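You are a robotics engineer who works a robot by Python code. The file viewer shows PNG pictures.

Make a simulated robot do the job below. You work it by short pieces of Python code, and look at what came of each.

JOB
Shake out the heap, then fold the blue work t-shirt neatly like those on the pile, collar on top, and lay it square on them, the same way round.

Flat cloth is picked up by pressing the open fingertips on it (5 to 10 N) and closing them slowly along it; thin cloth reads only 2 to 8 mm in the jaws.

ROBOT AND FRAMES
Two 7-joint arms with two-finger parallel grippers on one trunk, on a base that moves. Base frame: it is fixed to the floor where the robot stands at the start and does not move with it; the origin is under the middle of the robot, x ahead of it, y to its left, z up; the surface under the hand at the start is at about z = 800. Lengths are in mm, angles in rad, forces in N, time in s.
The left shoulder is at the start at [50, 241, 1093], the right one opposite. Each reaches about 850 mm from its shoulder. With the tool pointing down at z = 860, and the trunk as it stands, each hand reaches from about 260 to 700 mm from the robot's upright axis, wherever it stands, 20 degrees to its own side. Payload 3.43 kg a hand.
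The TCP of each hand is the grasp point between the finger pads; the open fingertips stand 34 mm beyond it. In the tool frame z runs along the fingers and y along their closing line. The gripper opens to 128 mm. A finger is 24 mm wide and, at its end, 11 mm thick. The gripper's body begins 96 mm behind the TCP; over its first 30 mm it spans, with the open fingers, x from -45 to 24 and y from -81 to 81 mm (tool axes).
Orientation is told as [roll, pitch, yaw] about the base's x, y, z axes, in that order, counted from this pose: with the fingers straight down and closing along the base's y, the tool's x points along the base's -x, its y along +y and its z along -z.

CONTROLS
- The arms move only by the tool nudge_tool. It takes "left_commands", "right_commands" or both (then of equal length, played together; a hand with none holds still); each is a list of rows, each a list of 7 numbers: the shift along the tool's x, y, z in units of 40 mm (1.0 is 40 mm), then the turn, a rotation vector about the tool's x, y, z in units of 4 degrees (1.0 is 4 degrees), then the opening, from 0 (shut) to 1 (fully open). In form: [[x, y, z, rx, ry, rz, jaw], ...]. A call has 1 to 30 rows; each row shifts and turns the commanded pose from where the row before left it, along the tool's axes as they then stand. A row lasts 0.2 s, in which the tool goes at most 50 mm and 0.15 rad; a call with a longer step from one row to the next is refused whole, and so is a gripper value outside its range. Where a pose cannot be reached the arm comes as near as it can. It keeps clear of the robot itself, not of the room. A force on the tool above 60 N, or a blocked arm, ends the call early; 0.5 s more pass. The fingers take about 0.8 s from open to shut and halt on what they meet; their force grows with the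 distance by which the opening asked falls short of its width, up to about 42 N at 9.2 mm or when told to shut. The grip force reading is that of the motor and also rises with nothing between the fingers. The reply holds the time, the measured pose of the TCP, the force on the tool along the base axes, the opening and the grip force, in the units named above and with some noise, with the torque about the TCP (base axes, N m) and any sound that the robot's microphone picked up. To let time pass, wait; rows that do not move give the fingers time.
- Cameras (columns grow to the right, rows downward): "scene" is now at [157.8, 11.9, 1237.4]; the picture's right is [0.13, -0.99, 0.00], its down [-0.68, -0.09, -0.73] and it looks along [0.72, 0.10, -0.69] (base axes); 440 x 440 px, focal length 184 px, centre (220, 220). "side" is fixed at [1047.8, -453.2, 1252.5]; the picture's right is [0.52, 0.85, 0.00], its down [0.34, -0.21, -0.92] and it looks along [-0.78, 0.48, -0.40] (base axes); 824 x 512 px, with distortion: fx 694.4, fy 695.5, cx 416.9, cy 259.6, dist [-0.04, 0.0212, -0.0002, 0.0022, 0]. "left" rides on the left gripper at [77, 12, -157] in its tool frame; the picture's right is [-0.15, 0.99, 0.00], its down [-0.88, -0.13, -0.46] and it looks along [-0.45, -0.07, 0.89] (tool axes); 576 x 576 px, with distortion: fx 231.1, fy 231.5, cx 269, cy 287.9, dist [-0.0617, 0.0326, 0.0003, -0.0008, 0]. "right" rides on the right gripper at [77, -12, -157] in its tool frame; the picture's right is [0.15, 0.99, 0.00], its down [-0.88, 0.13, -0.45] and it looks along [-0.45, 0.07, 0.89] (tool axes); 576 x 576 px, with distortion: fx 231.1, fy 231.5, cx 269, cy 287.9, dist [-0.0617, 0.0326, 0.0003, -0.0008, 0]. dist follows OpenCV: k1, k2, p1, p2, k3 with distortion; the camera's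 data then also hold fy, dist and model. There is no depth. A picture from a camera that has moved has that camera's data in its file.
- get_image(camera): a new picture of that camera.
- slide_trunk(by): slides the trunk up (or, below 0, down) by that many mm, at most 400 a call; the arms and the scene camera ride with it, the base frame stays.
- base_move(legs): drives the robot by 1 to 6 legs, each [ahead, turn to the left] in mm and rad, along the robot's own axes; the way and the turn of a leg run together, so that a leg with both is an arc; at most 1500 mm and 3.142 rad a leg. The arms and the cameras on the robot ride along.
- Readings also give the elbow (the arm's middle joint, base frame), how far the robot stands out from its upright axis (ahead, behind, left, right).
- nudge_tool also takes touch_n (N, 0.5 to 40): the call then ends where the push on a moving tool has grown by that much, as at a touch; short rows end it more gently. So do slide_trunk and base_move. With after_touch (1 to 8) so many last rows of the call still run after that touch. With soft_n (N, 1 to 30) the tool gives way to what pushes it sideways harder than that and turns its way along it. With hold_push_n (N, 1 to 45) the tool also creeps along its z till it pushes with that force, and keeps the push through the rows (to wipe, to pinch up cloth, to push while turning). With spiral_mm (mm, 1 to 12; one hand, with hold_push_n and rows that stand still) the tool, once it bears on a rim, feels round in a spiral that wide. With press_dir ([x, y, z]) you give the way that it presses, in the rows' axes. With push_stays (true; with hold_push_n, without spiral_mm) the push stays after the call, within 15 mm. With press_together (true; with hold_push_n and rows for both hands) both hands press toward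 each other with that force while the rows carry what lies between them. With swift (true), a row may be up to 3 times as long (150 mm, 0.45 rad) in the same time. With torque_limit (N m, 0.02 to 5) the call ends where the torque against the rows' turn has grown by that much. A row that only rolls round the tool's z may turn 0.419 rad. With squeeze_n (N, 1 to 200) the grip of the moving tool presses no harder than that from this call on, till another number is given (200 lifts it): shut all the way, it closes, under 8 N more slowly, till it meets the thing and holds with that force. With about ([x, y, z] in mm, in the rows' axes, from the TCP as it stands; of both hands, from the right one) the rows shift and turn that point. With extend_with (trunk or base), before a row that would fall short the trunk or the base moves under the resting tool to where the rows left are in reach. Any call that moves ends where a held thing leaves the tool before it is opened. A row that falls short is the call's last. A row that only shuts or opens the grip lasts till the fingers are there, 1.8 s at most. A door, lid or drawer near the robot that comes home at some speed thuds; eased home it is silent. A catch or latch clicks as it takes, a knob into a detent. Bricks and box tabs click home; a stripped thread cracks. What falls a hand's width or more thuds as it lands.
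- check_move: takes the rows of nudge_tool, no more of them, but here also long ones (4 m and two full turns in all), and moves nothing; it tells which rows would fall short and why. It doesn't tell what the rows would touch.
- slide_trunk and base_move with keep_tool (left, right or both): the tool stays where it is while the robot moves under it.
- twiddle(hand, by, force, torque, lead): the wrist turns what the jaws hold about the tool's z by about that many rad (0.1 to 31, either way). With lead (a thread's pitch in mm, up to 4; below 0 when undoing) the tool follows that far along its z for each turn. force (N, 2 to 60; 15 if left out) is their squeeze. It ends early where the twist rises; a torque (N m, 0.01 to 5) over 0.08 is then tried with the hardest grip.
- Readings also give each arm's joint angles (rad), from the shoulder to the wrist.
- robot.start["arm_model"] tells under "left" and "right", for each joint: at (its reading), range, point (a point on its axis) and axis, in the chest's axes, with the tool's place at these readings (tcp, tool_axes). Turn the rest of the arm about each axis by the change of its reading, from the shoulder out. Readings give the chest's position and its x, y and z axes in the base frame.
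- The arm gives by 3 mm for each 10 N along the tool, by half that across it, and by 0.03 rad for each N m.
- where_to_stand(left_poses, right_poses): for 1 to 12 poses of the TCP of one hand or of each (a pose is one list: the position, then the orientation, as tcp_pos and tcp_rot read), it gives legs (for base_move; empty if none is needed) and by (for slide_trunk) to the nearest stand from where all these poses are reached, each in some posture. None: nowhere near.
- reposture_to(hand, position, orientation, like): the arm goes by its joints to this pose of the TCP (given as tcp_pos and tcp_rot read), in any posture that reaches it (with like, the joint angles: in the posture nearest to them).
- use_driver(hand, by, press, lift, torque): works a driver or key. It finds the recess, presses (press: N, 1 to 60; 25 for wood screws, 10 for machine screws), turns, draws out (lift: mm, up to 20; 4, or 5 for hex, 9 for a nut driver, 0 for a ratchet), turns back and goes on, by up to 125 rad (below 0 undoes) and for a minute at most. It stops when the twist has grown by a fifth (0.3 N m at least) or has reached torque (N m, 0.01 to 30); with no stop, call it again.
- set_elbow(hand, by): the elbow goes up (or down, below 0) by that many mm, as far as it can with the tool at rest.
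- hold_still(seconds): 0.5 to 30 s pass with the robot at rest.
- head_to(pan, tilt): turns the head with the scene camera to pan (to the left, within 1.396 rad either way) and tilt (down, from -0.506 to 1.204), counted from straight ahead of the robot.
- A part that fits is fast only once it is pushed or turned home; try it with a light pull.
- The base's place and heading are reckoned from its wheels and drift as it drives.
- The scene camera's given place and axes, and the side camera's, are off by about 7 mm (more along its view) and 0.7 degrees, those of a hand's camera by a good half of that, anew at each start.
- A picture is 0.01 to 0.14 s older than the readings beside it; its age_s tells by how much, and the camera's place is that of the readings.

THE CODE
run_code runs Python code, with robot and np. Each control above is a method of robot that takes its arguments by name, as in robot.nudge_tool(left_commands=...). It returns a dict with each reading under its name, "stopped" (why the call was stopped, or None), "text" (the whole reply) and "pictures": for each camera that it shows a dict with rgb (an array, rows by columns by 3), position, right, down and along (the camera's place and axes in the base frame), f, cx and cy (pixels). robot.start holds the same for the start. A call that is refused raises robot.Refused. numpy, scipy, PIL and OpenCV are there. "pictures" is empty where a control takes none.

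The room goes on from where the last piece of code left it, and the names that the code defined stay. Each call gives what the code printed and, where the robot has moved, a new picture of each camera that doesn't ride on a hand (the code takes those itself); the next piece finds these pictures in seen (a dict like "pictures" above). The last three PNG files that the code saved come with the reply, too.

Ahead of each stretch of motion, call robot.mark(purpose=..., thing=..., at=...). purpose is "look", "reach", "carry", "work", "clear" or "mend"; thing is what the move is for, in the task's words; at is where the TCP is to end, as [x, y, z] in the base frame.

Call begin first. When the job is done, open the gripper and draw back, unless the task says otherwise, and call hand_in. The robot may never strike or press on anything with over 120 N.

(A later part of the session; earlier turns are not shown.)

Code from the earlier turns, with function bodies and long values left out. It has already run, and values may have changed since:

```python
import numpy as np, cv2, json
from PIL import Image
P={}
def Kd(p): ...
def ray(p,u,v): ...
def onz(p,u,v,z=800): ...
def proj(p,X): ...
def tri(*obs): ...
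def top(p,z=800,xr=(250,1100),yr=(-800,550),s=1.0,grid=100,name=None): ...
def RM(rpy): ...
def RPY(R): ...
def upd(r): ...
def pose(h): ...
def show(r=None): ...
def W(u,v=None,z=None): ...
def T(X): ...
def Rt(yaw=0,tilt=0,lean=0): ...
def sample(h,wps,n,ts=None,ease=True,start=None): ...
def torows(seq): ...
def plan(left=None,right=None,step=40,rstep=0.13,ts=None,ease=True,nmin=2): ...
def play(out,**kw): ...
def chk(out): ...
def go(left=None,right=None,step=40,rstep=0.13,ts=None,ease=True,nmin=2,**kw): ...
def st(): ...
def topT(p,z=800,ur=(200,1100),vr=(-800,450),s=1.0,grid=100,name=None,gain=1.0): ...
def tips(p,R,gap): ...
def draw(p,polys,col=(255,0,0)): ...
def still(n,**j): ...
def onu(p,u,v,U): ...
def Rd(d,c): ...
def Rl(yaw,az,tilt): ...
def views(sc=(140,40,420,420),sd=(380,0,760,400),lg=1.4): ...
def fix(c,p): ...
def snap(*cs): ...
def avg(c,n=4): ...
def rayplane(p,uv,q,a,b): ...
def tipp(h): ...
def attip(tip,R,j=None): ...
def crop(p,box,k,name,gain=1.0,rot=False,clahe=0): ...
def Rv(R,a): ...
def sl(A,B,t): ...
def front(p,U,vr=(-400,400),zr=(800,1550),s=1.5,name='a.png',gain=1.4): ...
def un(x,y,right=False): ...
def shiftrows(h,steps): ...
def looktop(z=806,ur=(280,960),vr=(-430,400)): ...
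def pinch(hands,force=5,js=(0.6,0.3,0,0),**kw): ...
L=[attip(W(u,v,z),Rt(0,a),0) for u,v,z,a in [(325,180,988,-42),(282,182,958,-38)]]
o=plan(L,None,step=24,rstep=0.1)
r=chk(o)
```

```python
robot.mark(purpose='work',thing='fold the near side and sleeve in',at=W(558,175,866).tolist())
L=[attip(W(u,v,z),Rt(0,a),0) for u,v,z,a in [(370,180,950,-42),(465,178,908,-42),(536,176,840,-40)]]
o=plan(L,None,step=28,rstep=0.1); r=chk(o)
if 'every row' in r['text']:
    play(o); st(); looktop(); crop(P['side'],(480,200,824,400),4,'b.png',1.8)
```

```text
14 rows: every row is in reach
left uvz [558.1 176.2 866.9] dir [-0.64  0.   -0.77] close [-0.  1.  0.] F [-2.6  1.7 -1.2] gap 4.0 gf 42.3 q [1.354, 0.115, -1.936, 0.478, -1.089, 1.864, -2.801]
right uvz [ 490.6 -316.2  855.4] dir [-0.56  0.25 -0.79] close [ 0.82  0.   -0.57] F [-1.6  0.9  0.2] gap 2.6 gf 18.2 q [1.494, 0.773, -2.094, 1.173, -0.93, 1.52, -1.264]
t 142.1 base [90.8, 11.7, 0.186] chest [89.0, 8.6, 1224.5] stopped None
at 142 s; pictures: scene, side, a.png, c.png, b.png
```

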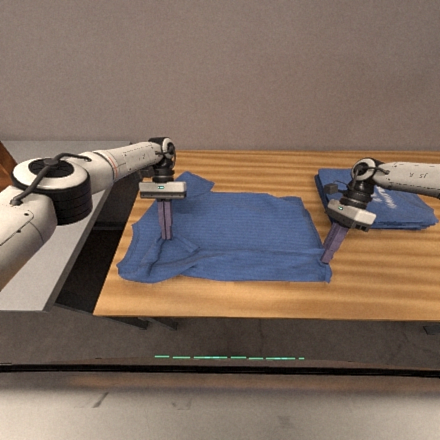

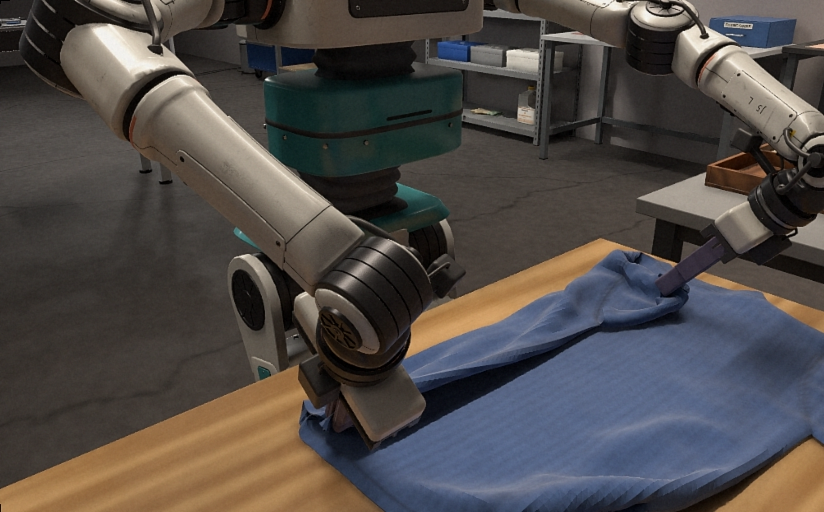

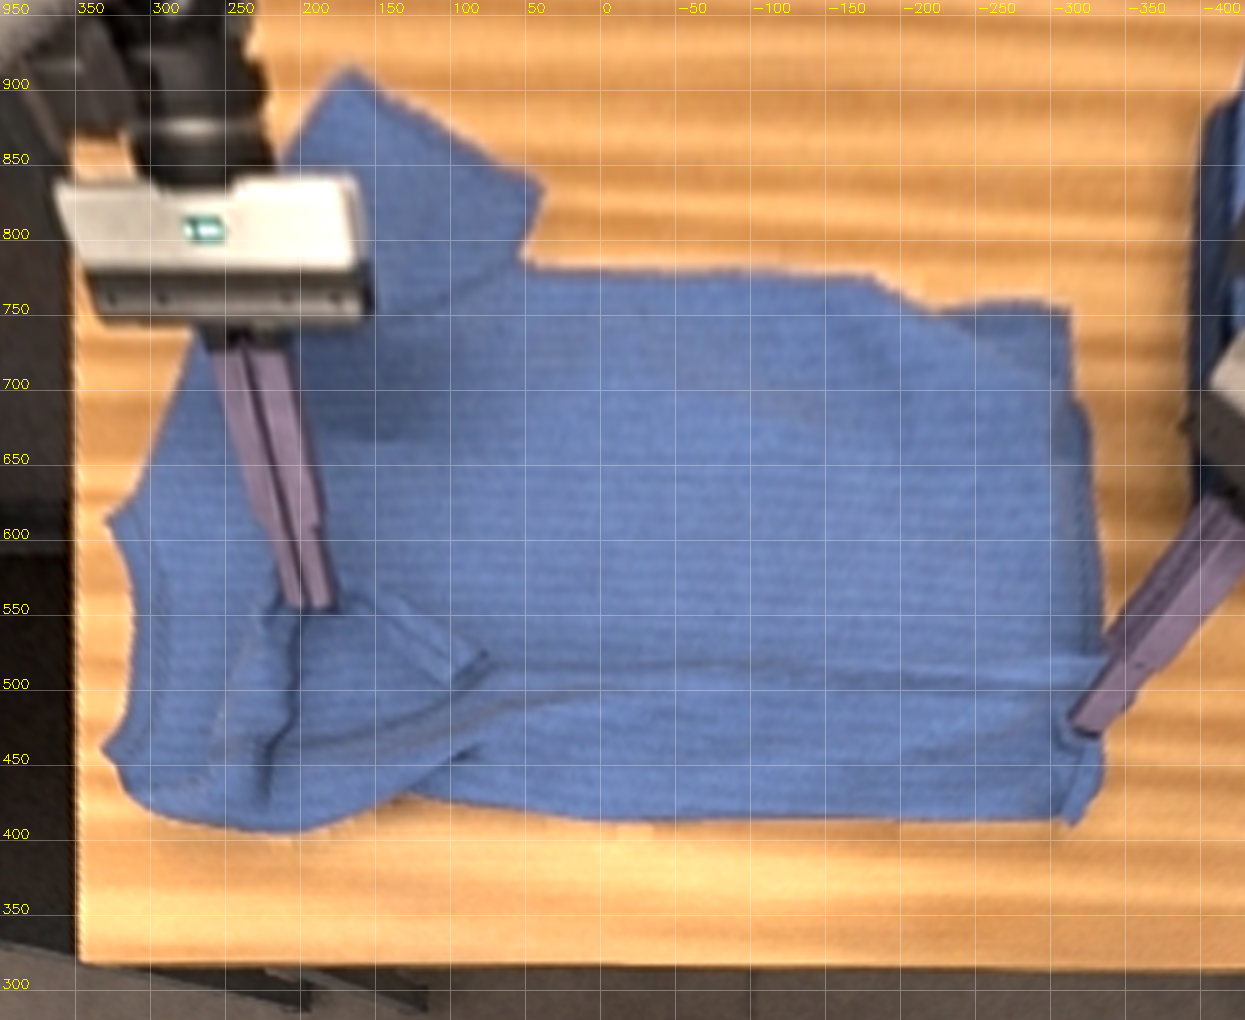

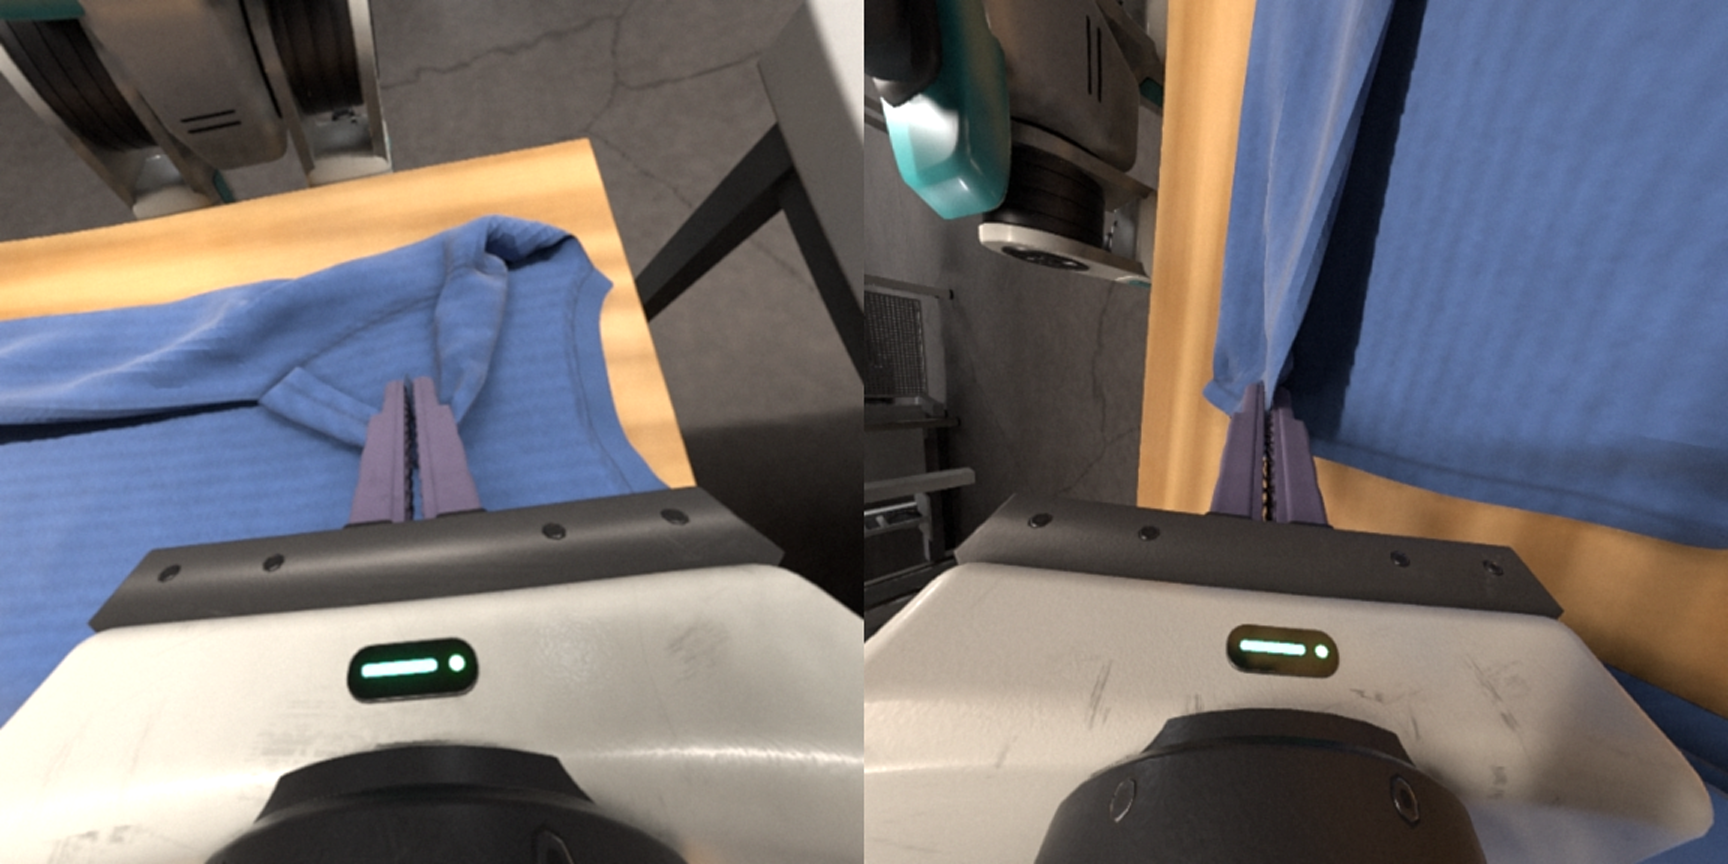

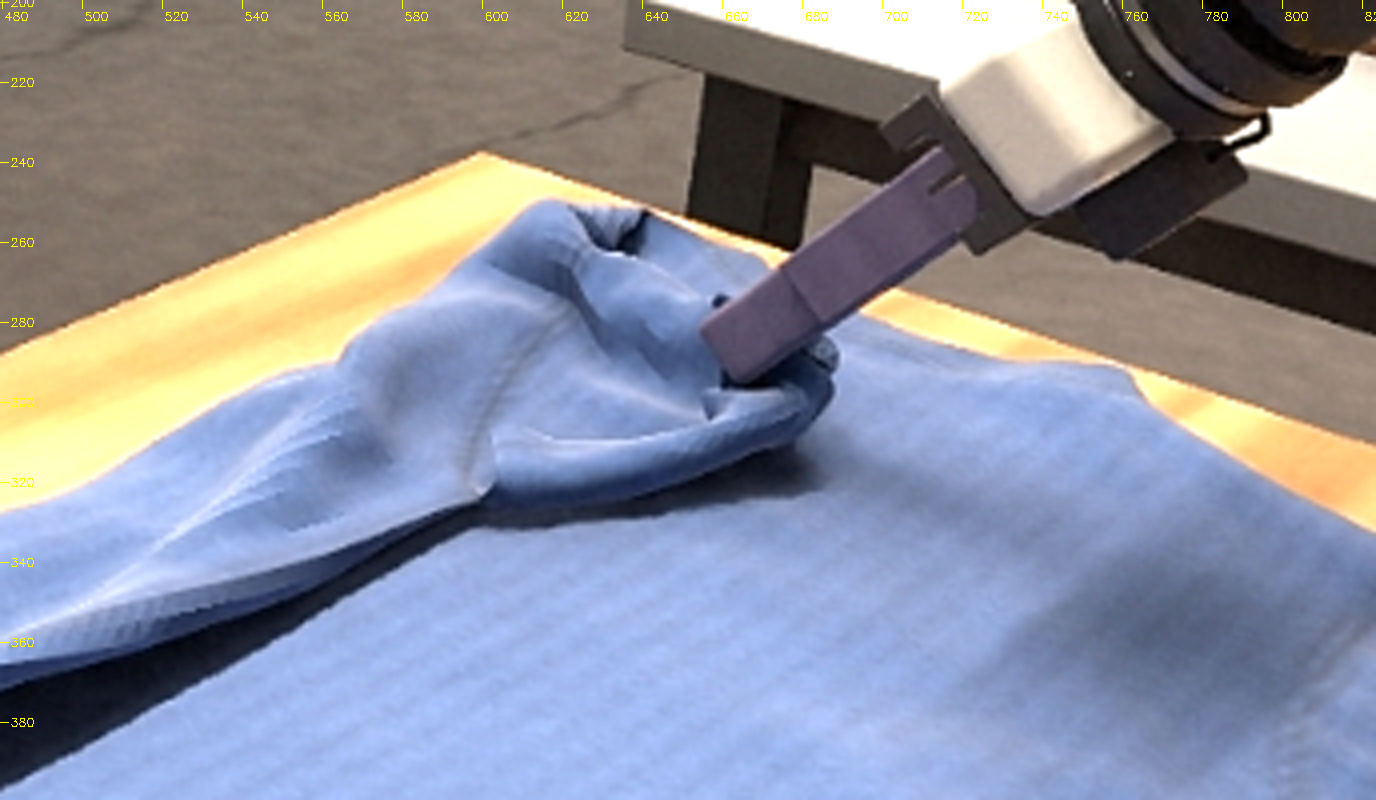

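```python
avg('left',6)
crop(P['left'],(120,120,440,350),4.5,'a.png',1.3,clahe=2)
avg('scene',8); crop(P['scene'],(105,200,235,300),10,'b.png',1.3,clahe=2)
for nm,a,b in (('bulge top',(617,250),(330,144)),('shoulder seam',(623,277),(305,178)),('armpit',(601,322),(175,268))):
    X,e=tri((P['side'],*a),(P['left'],*b)); print(nm,T(X).round(0),np.round(e,1))
```

```text
bulge top [409. 250. 831.] [2.1 2.1]
shoulder seam [437. 222. 808.] [8.4 8.4]
armpit [513.  69. 812.] [0.6 0.6]
at 142 s; pictures: a.png, b.png
```

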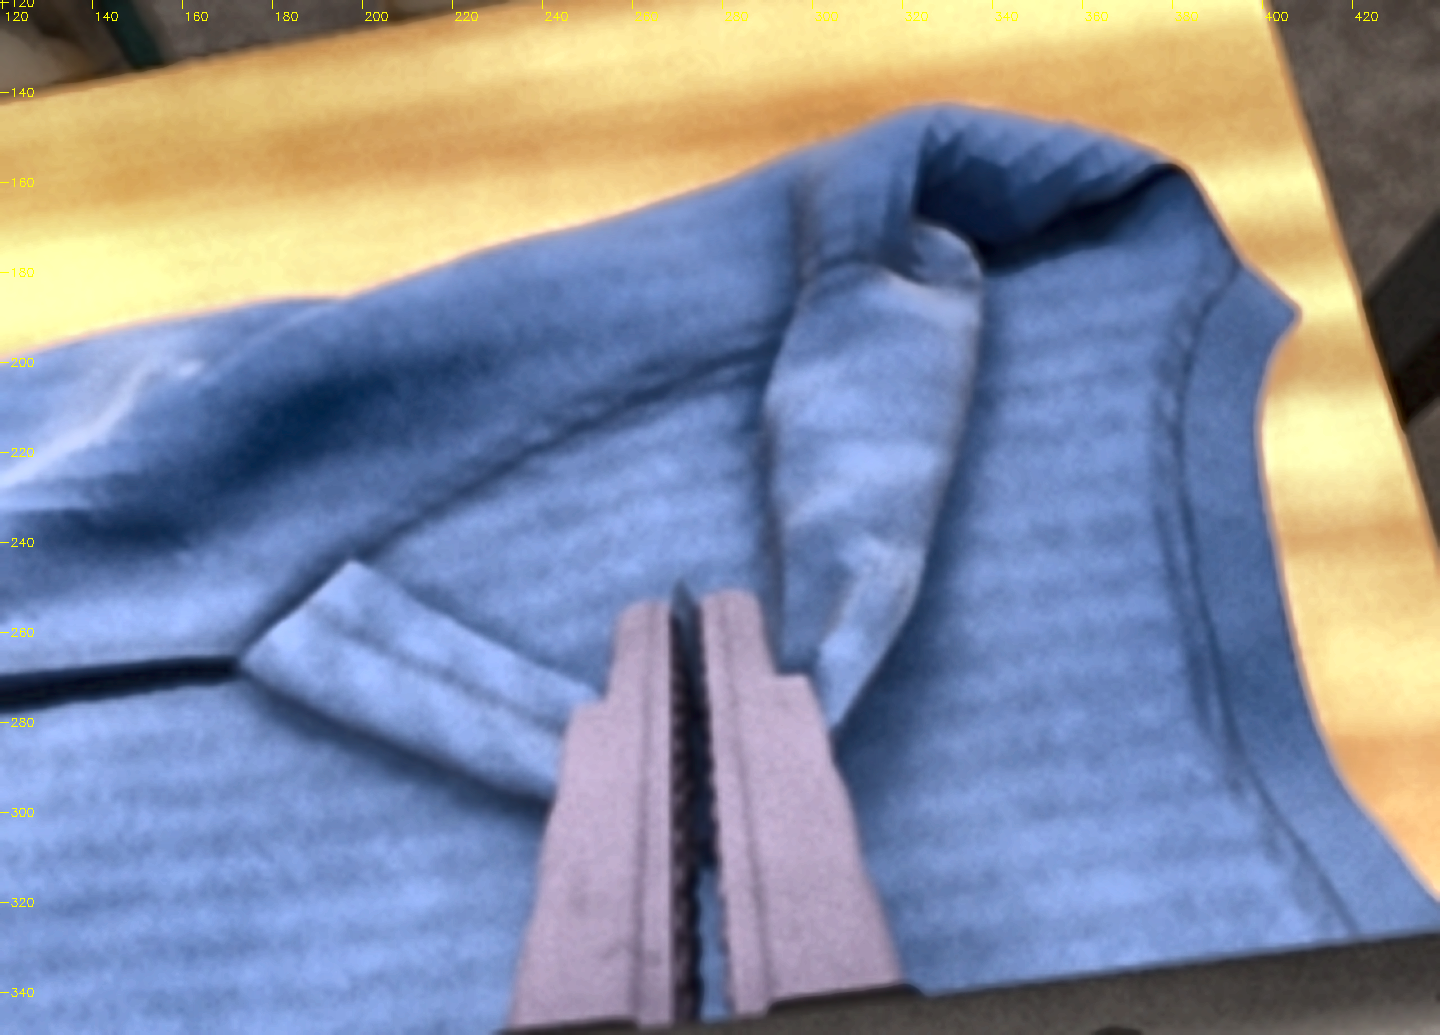

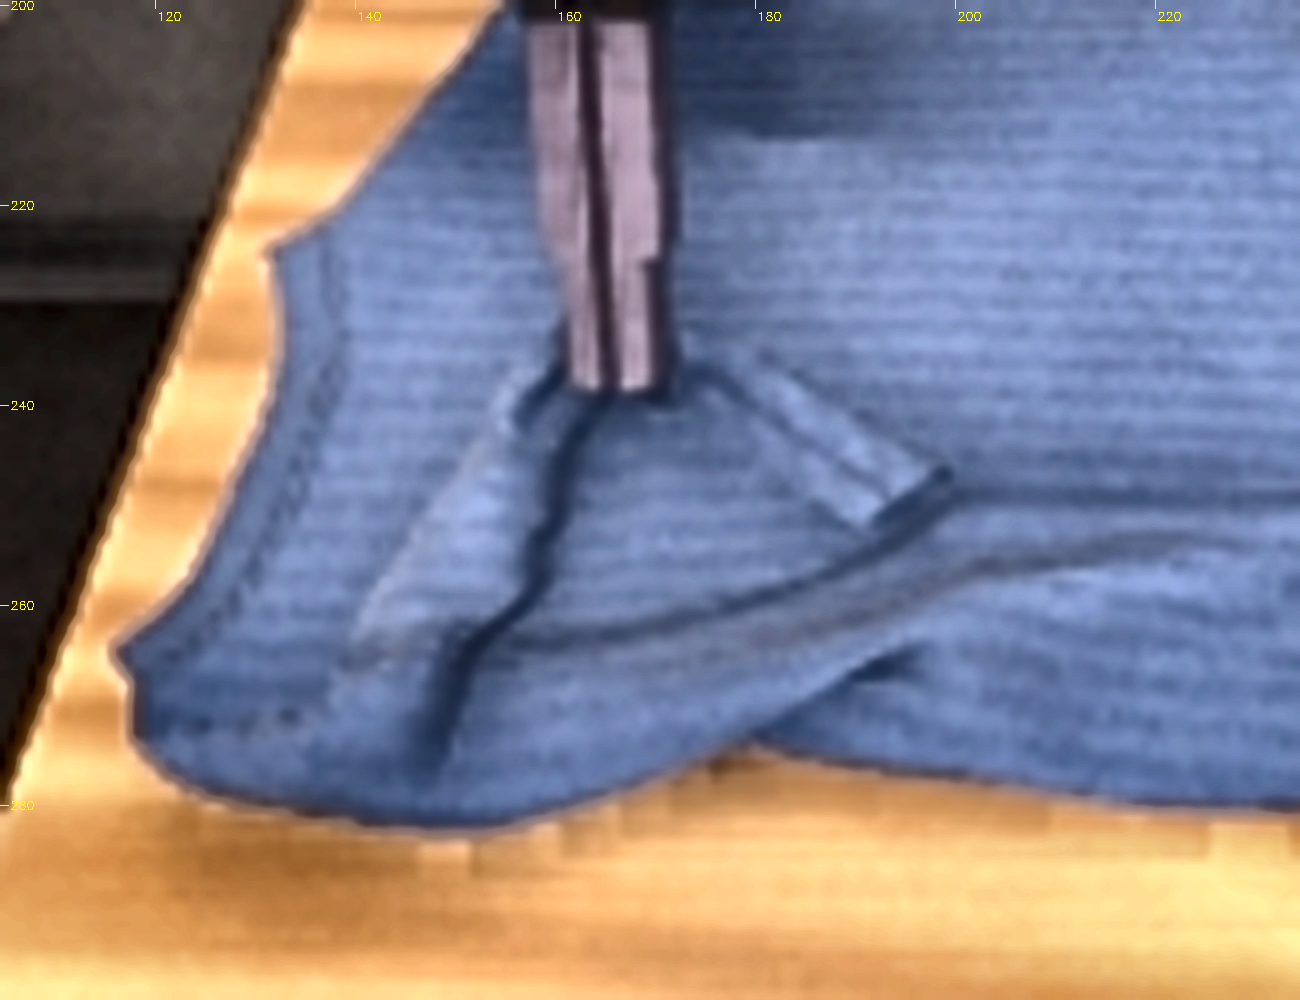

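```python
robot.mark(purpose='clear',thing='near sleeve of the t-shirt',at=W(630,185,940).tolist())
play({'left':[[0,0,0,0,0,0,0.2]]})
L=[attip(W(u,v,z),Rt(0,a),0.2) for u,v,z,a in [(570,174,834,-30),(608,170,836,-18),(630,180,905,-8)]]
o=plan(L,None,step=20,rstep=0.1); r=chk(o)
if 'every row' in r['text']:
    play(o); st(); looktop(); crop(P['side'],(480,200,824,400),4,'b.png',1.8)
```

```text
15 rows: every row is in reach
left uvz [634.3 180.5 939.3] dir [-0.14 -0.01 -0.99] close [-0.    1.   -0.01] F [-2.   1.1 -2.8] gap 26.1 gf 0.1 q [1.667, 0.421, -1.946, 1.141, -1.253, 1.412, -2.494]
right uvz [ 490.7 -316.1  855.7] dir [-0.56  0.25 -0.79] close [ 0.82  0.   -0.58] F [-1.6 -0.1 -0.3] gap 2.6 gf 18.9 q [1.489, 0.771, -2.094, 1.169, -0.93, 1.52, -1.265]
t 146.5 base [90.8, 11.7, 0.186] chest [89.0, 8.7, 1226.2] stopped None
at 146 s; pictures: scene, side, a.png, c.png, b.png
```

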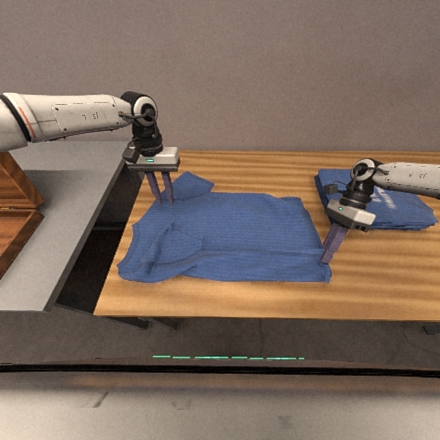

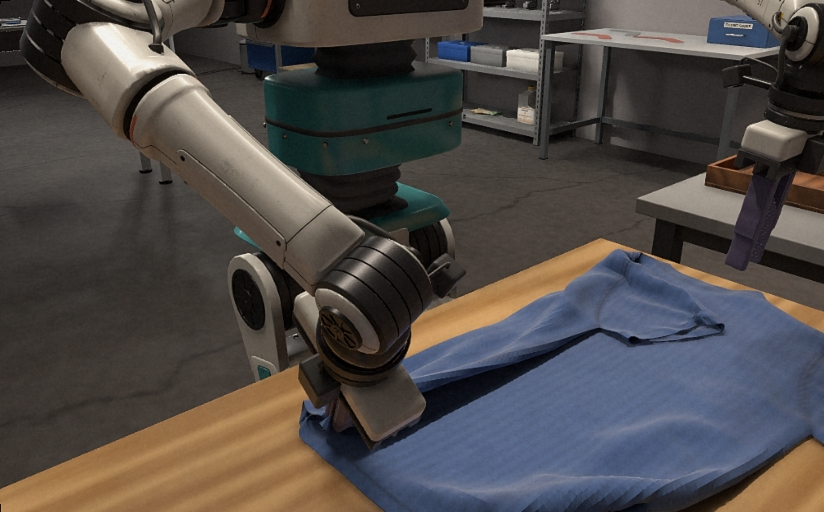

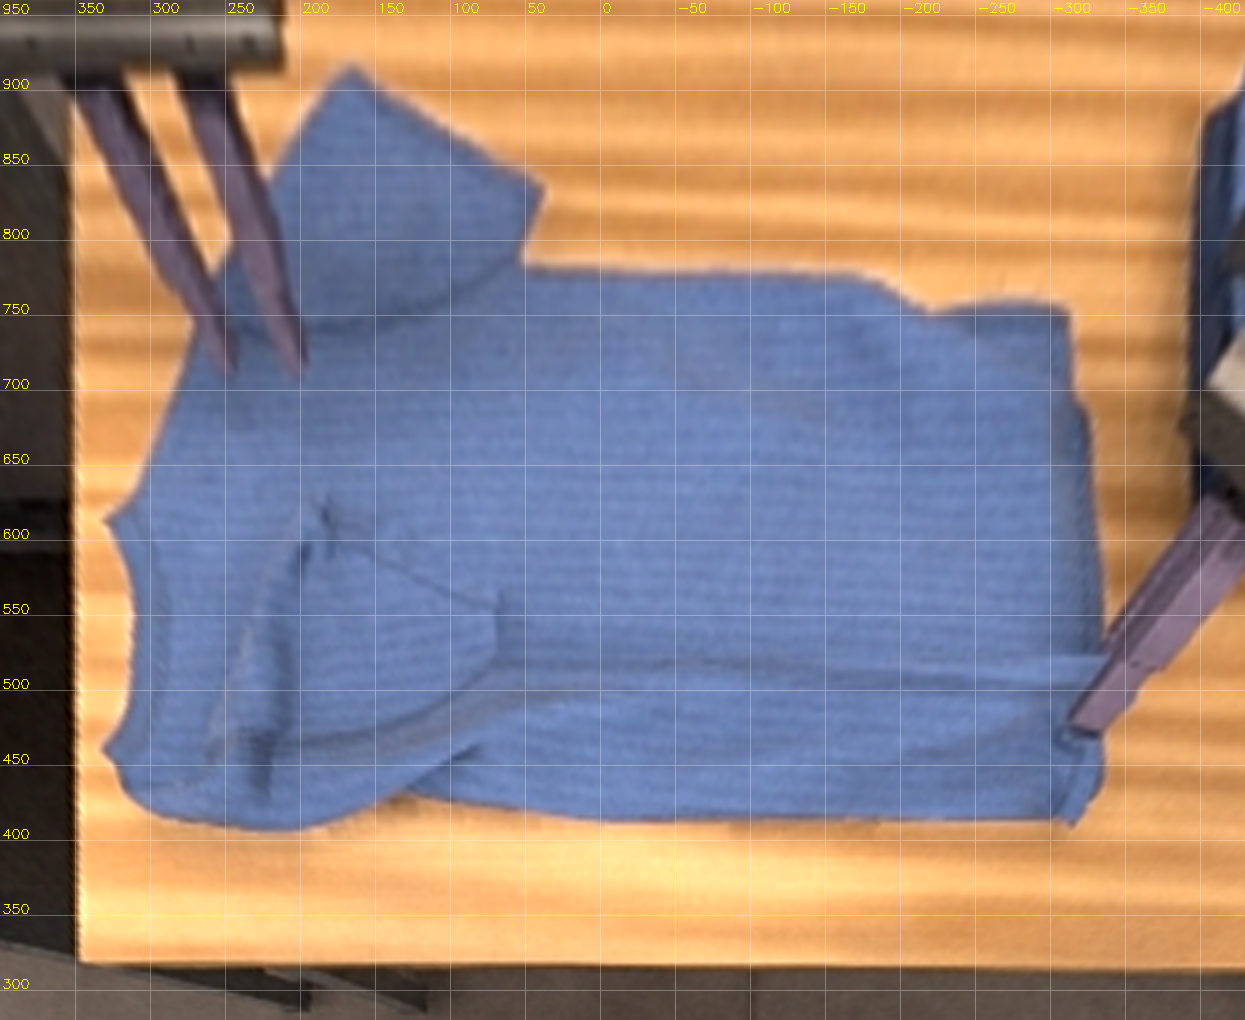

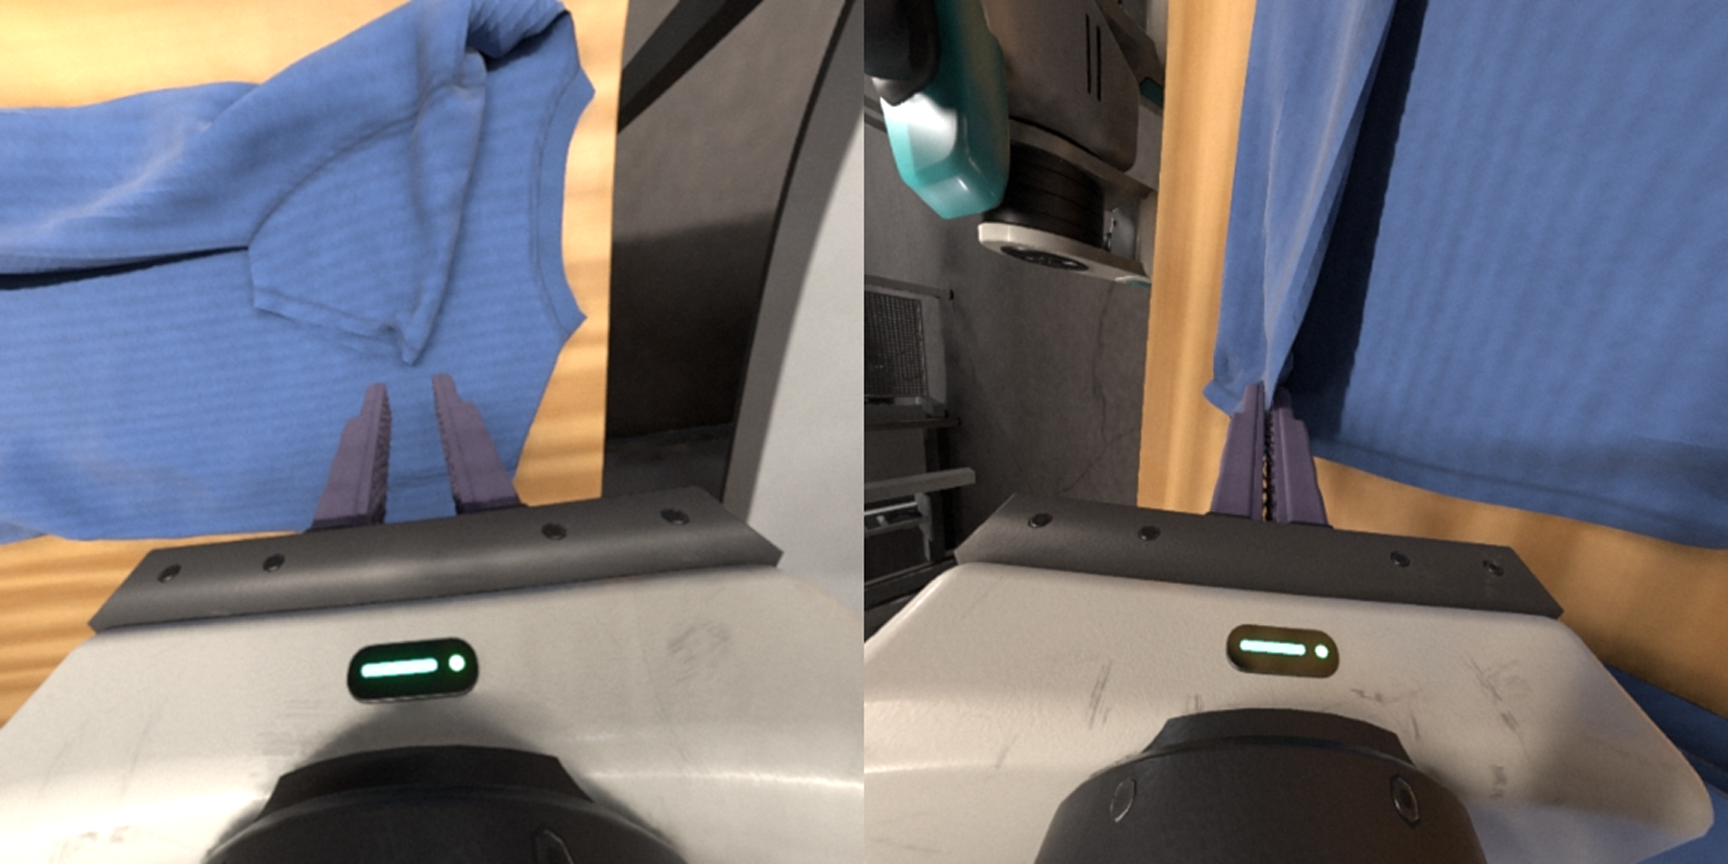

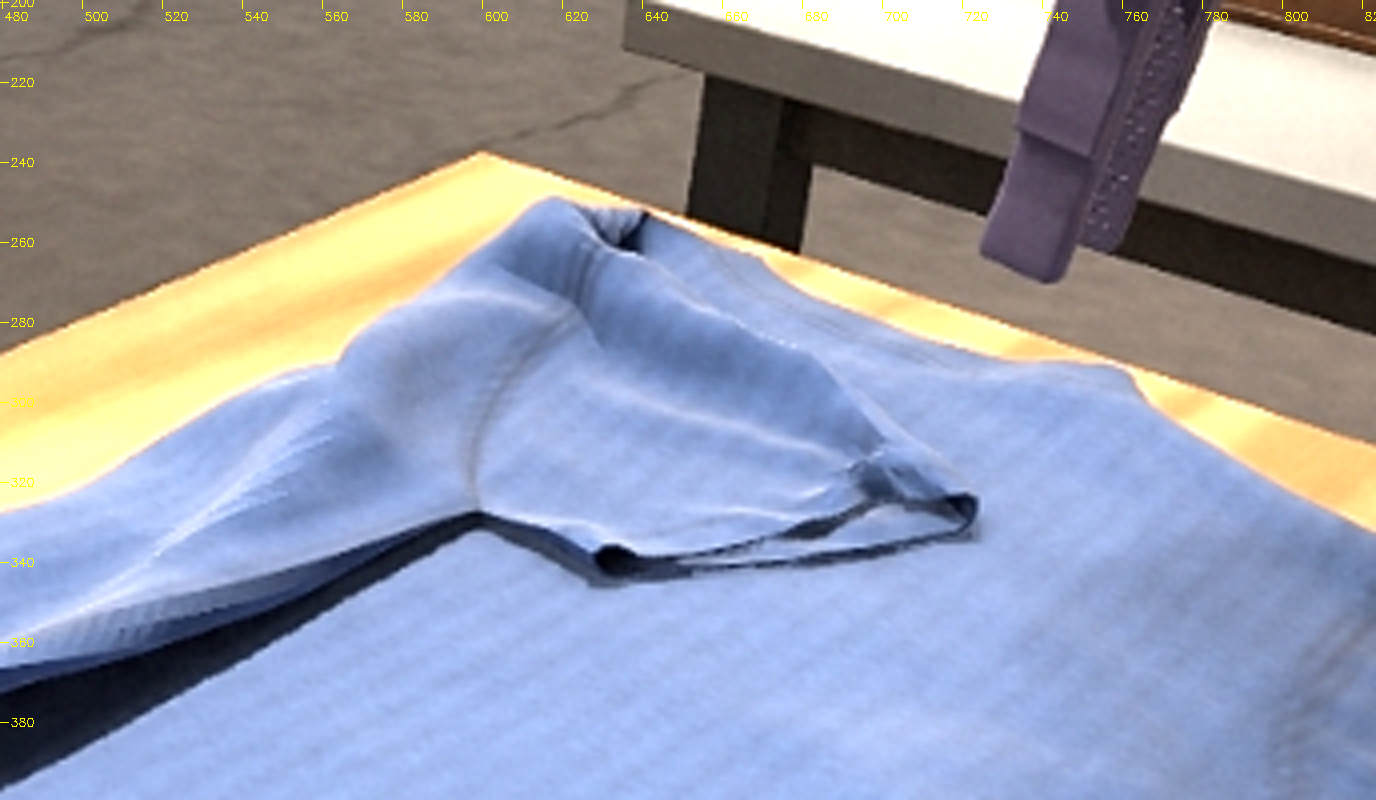

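```python
avg('left',6);avg('side',6)
crop(P['left'],(220,0,420,180),6,'a.png',1.3,clahe=2)
crop(P['side'],(570,235,700,315),10,'b.png',1.8,clahe=2)
for nm,a,b in (('sh tip',(631,263),(322,58)),('ridge mid',(680,288),(305,135)),('sleeve tip',(722,328),(275,243)),('notch',(622,256),(314,33))):
    X,e=tri((P['side'],*a),(P['left'],*b)); print(nm,T(X).round(0),np.round(e,1))
```

```text
sh tip [441. 253. 815.] [4.1 4.1]
ridge mid [519. 234. 814.] [10. 10.]
sleeve tip [623. 180. 808.] [1.2 1.2]
notch [427. 246. 825.] [3. 3.]
at 146 s; pictures: a.png, b.png
```

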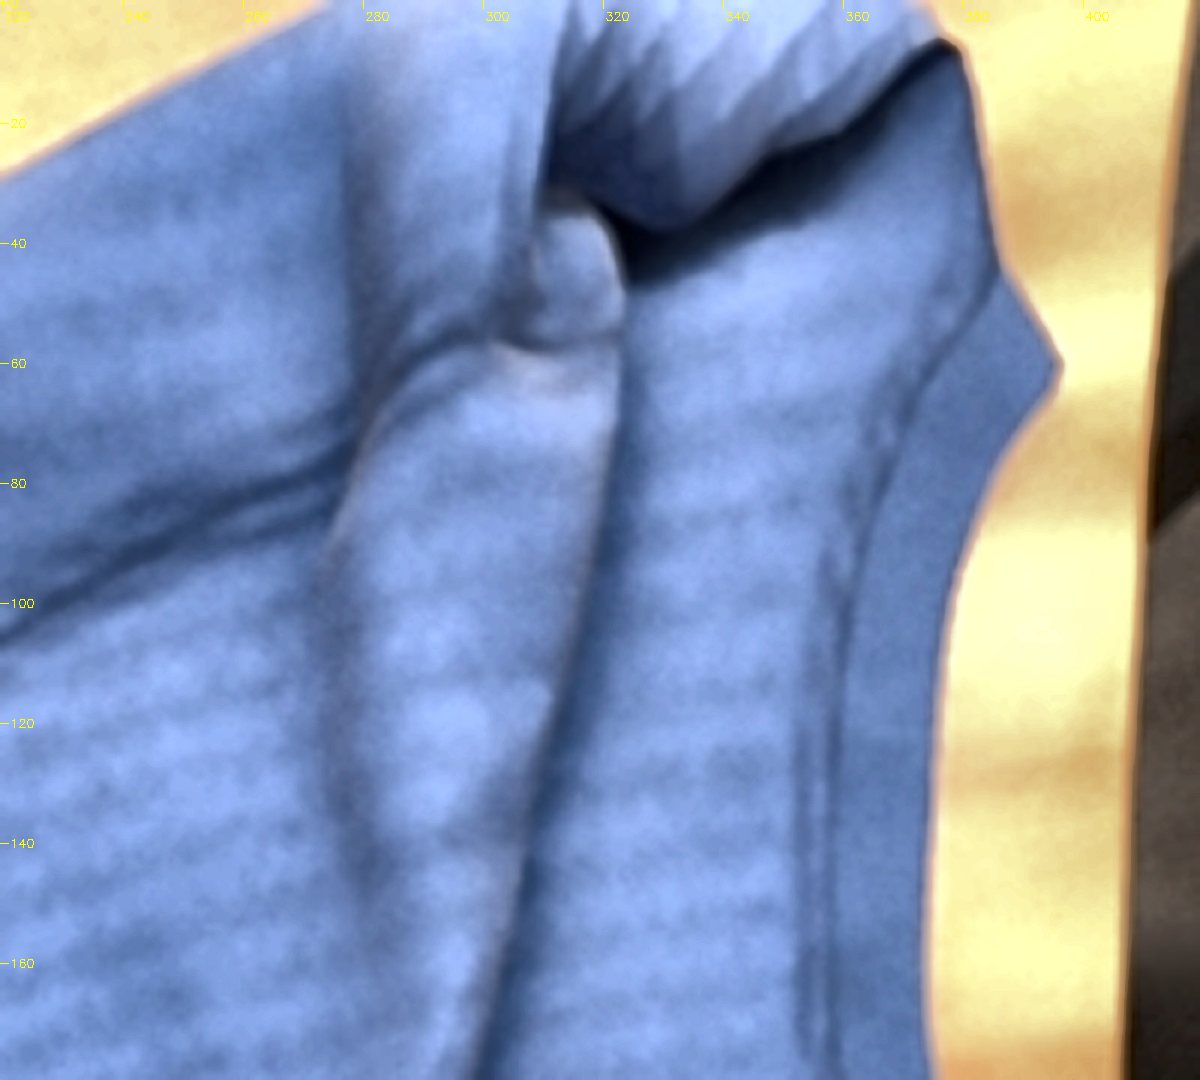

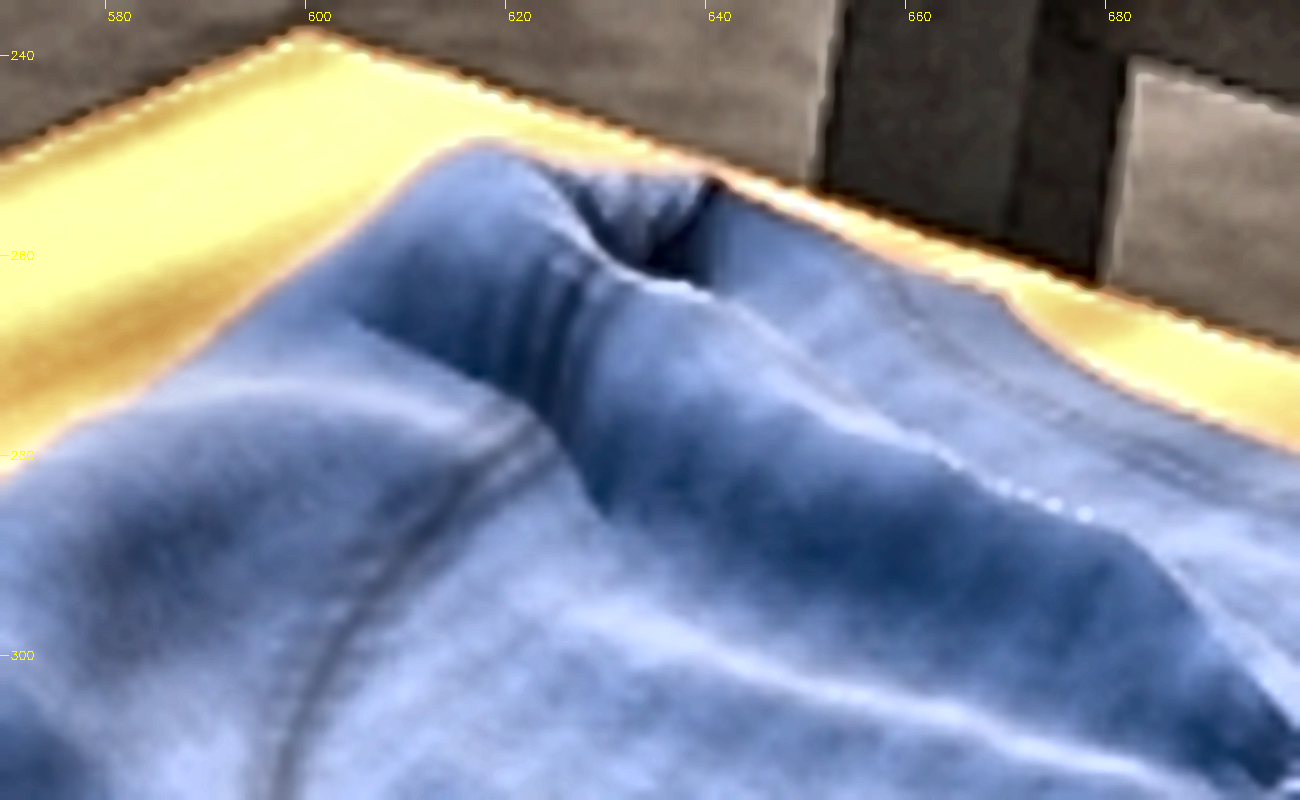

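```python
robot.mark(purpose='mend',thing='near shoulder of the t-shirt, drawn flat',at=W(468,262,848).tolist())
L=[attip(W(520,215,880),Rt(0,-3),0.33),attip(W(455,236,845),Rt(0,0),0.37),attip(W(453,236,810),Rt(0,0),0.37)]
go(L,step=30); st()
snap('left'); a=P['left']['rgb'][130:360,150:400].copy()
play({'left':[[0,0,0,0,0,0,0.15],[0,0,0,0,0,0,0.0]]}); st()
snap('left'); b=P['left']['rgb'][130:360,150:400].copy()
Image.fromarray(cv2.resize(np.clip(np.hstack([a,b])*1.3,0,255).astype(np.uint8),None,fx=3.4,fy=3.4,interpolation=cv2.INTER_CUBIC)).save('c.png')
```

```text
left uvz [453.1 236.6 843.8] dir [-0.  0. -1.] close [0. 1. 0.] F [-2.3  1.  -0.7] gap 47.9 gf 0.0 q [1.63, 0.916, -2.159, 2.061, -1.81, 1.084, -1.957]
right uvz [ 490.7 -316.1  855.9] dir [-0.56  0.25 -0.79] close [ 0.82  0.   -0.57] F [-1.6  0.3  0.4] gap 2.6 gf 18.9 q [1.494, 0.773, -2.094, 1.173, -0.93, 1.522, -1.264]
t 149.4 base [90.8, 11.7, 0.186] chest [89.0, 8.7, 1224.7] stopped None
left uvz [453.1 236.1 844.5] dir [-0.  0. -1.] close [0. 1. 0.] F [-2.2  0.5  0.3] gap 3.6 gf 27.7 q [1.63, 0.918, -2.159, 2.063, -1.808, 1.084, -1.957]
right uvz [ 490.6 -316.1  855.8] dir [-0.56  0.25 -0.79] close [ 0.82  0.   -0.57] F [-1.5  0.4  0.5] gap 2.6 gf 18.5 q [1.494, 0.773, -2.094, 1.173, -0.93, 1.522, -1.264]
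t 151.1 base [90.8, 11.7, 0.186] chest [89.0, 8.6, 1224.7] stopped None
at 151 s; pictures: scene, side, c.png
```

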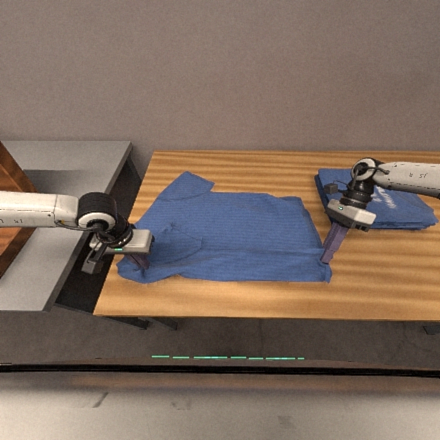

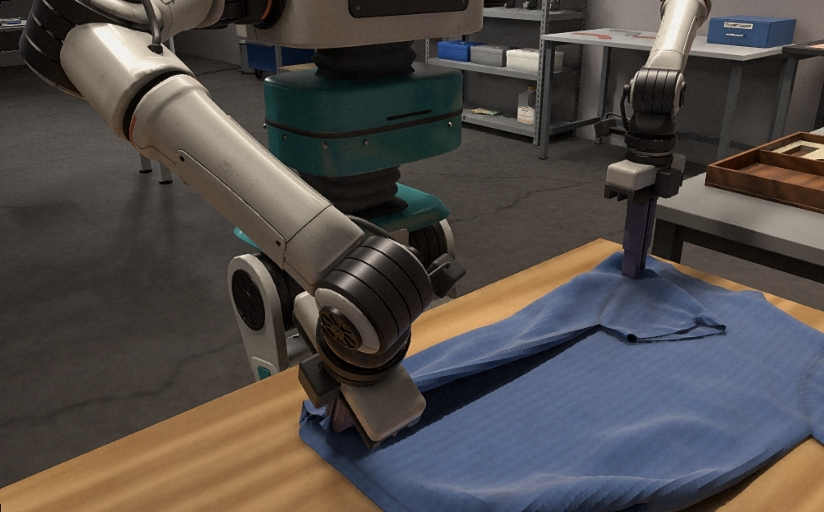

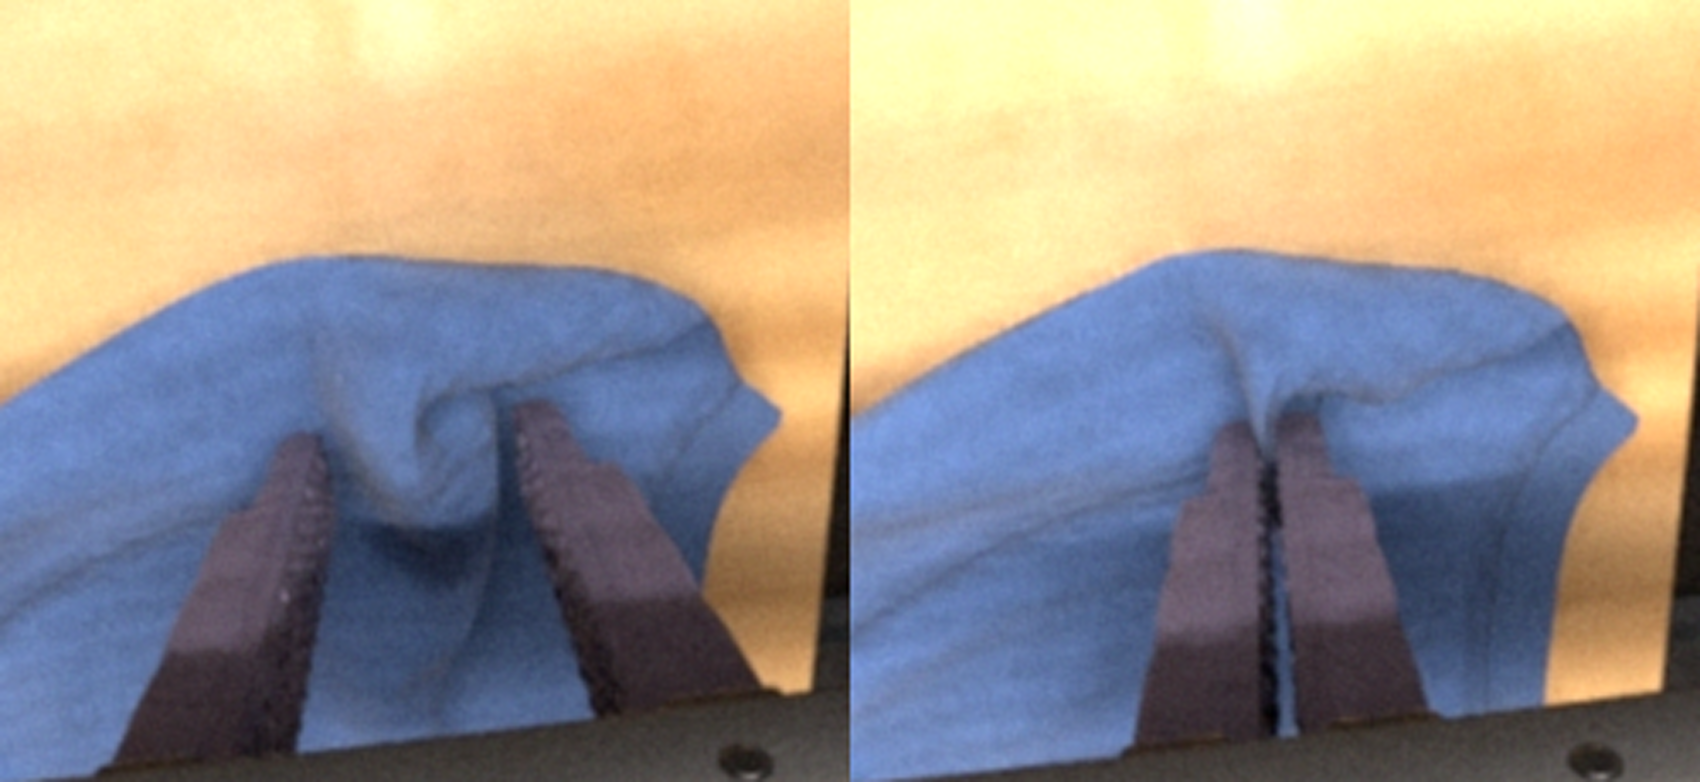

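```python
go([attip(W(472,242,816),Rt(0,0),0)],step=12)
play({'left':[[0,0,0,0,0,0,0.15]]})
go([attip(W(474,268,819),Rt(0,0),0.3),attip(W(480,292,835),Rt(0,0),0.35),attip(W(520,280,900),Rt(0,0),0.4)],step=22); st()
looktop(); crop(P['side'],(480,200,824,400),4,'b.png',1.8)
```

```text
left uvz [520.5 279.8 933.9] dir [-0.  0. -1.] close [-0.  1.  0.] F [-2.2 -1.4 -1.3] gap 51.2 gf 0.0 q [1.815, 0.979, -2.058, 1.89, -1.532, 1.262, -2.276]
right uvz [ 490.7 -316.   855.8] dir [-0.56  0.25 -0.79] close [ 0.82  0.   -0.57] F [-1.5  0.4  0.4] gap 2.6 gf 18.5 q [1.494, 0.773, -2.094, 1.173, -0.93, 1.522, -1.264]
t 155.4 base [90.8, 11.7, 0.186] chest [89.0, 8.7, 1224.7] stopped None
at 155 s; pictures: scene, side, a.png, c.png, b.png
```

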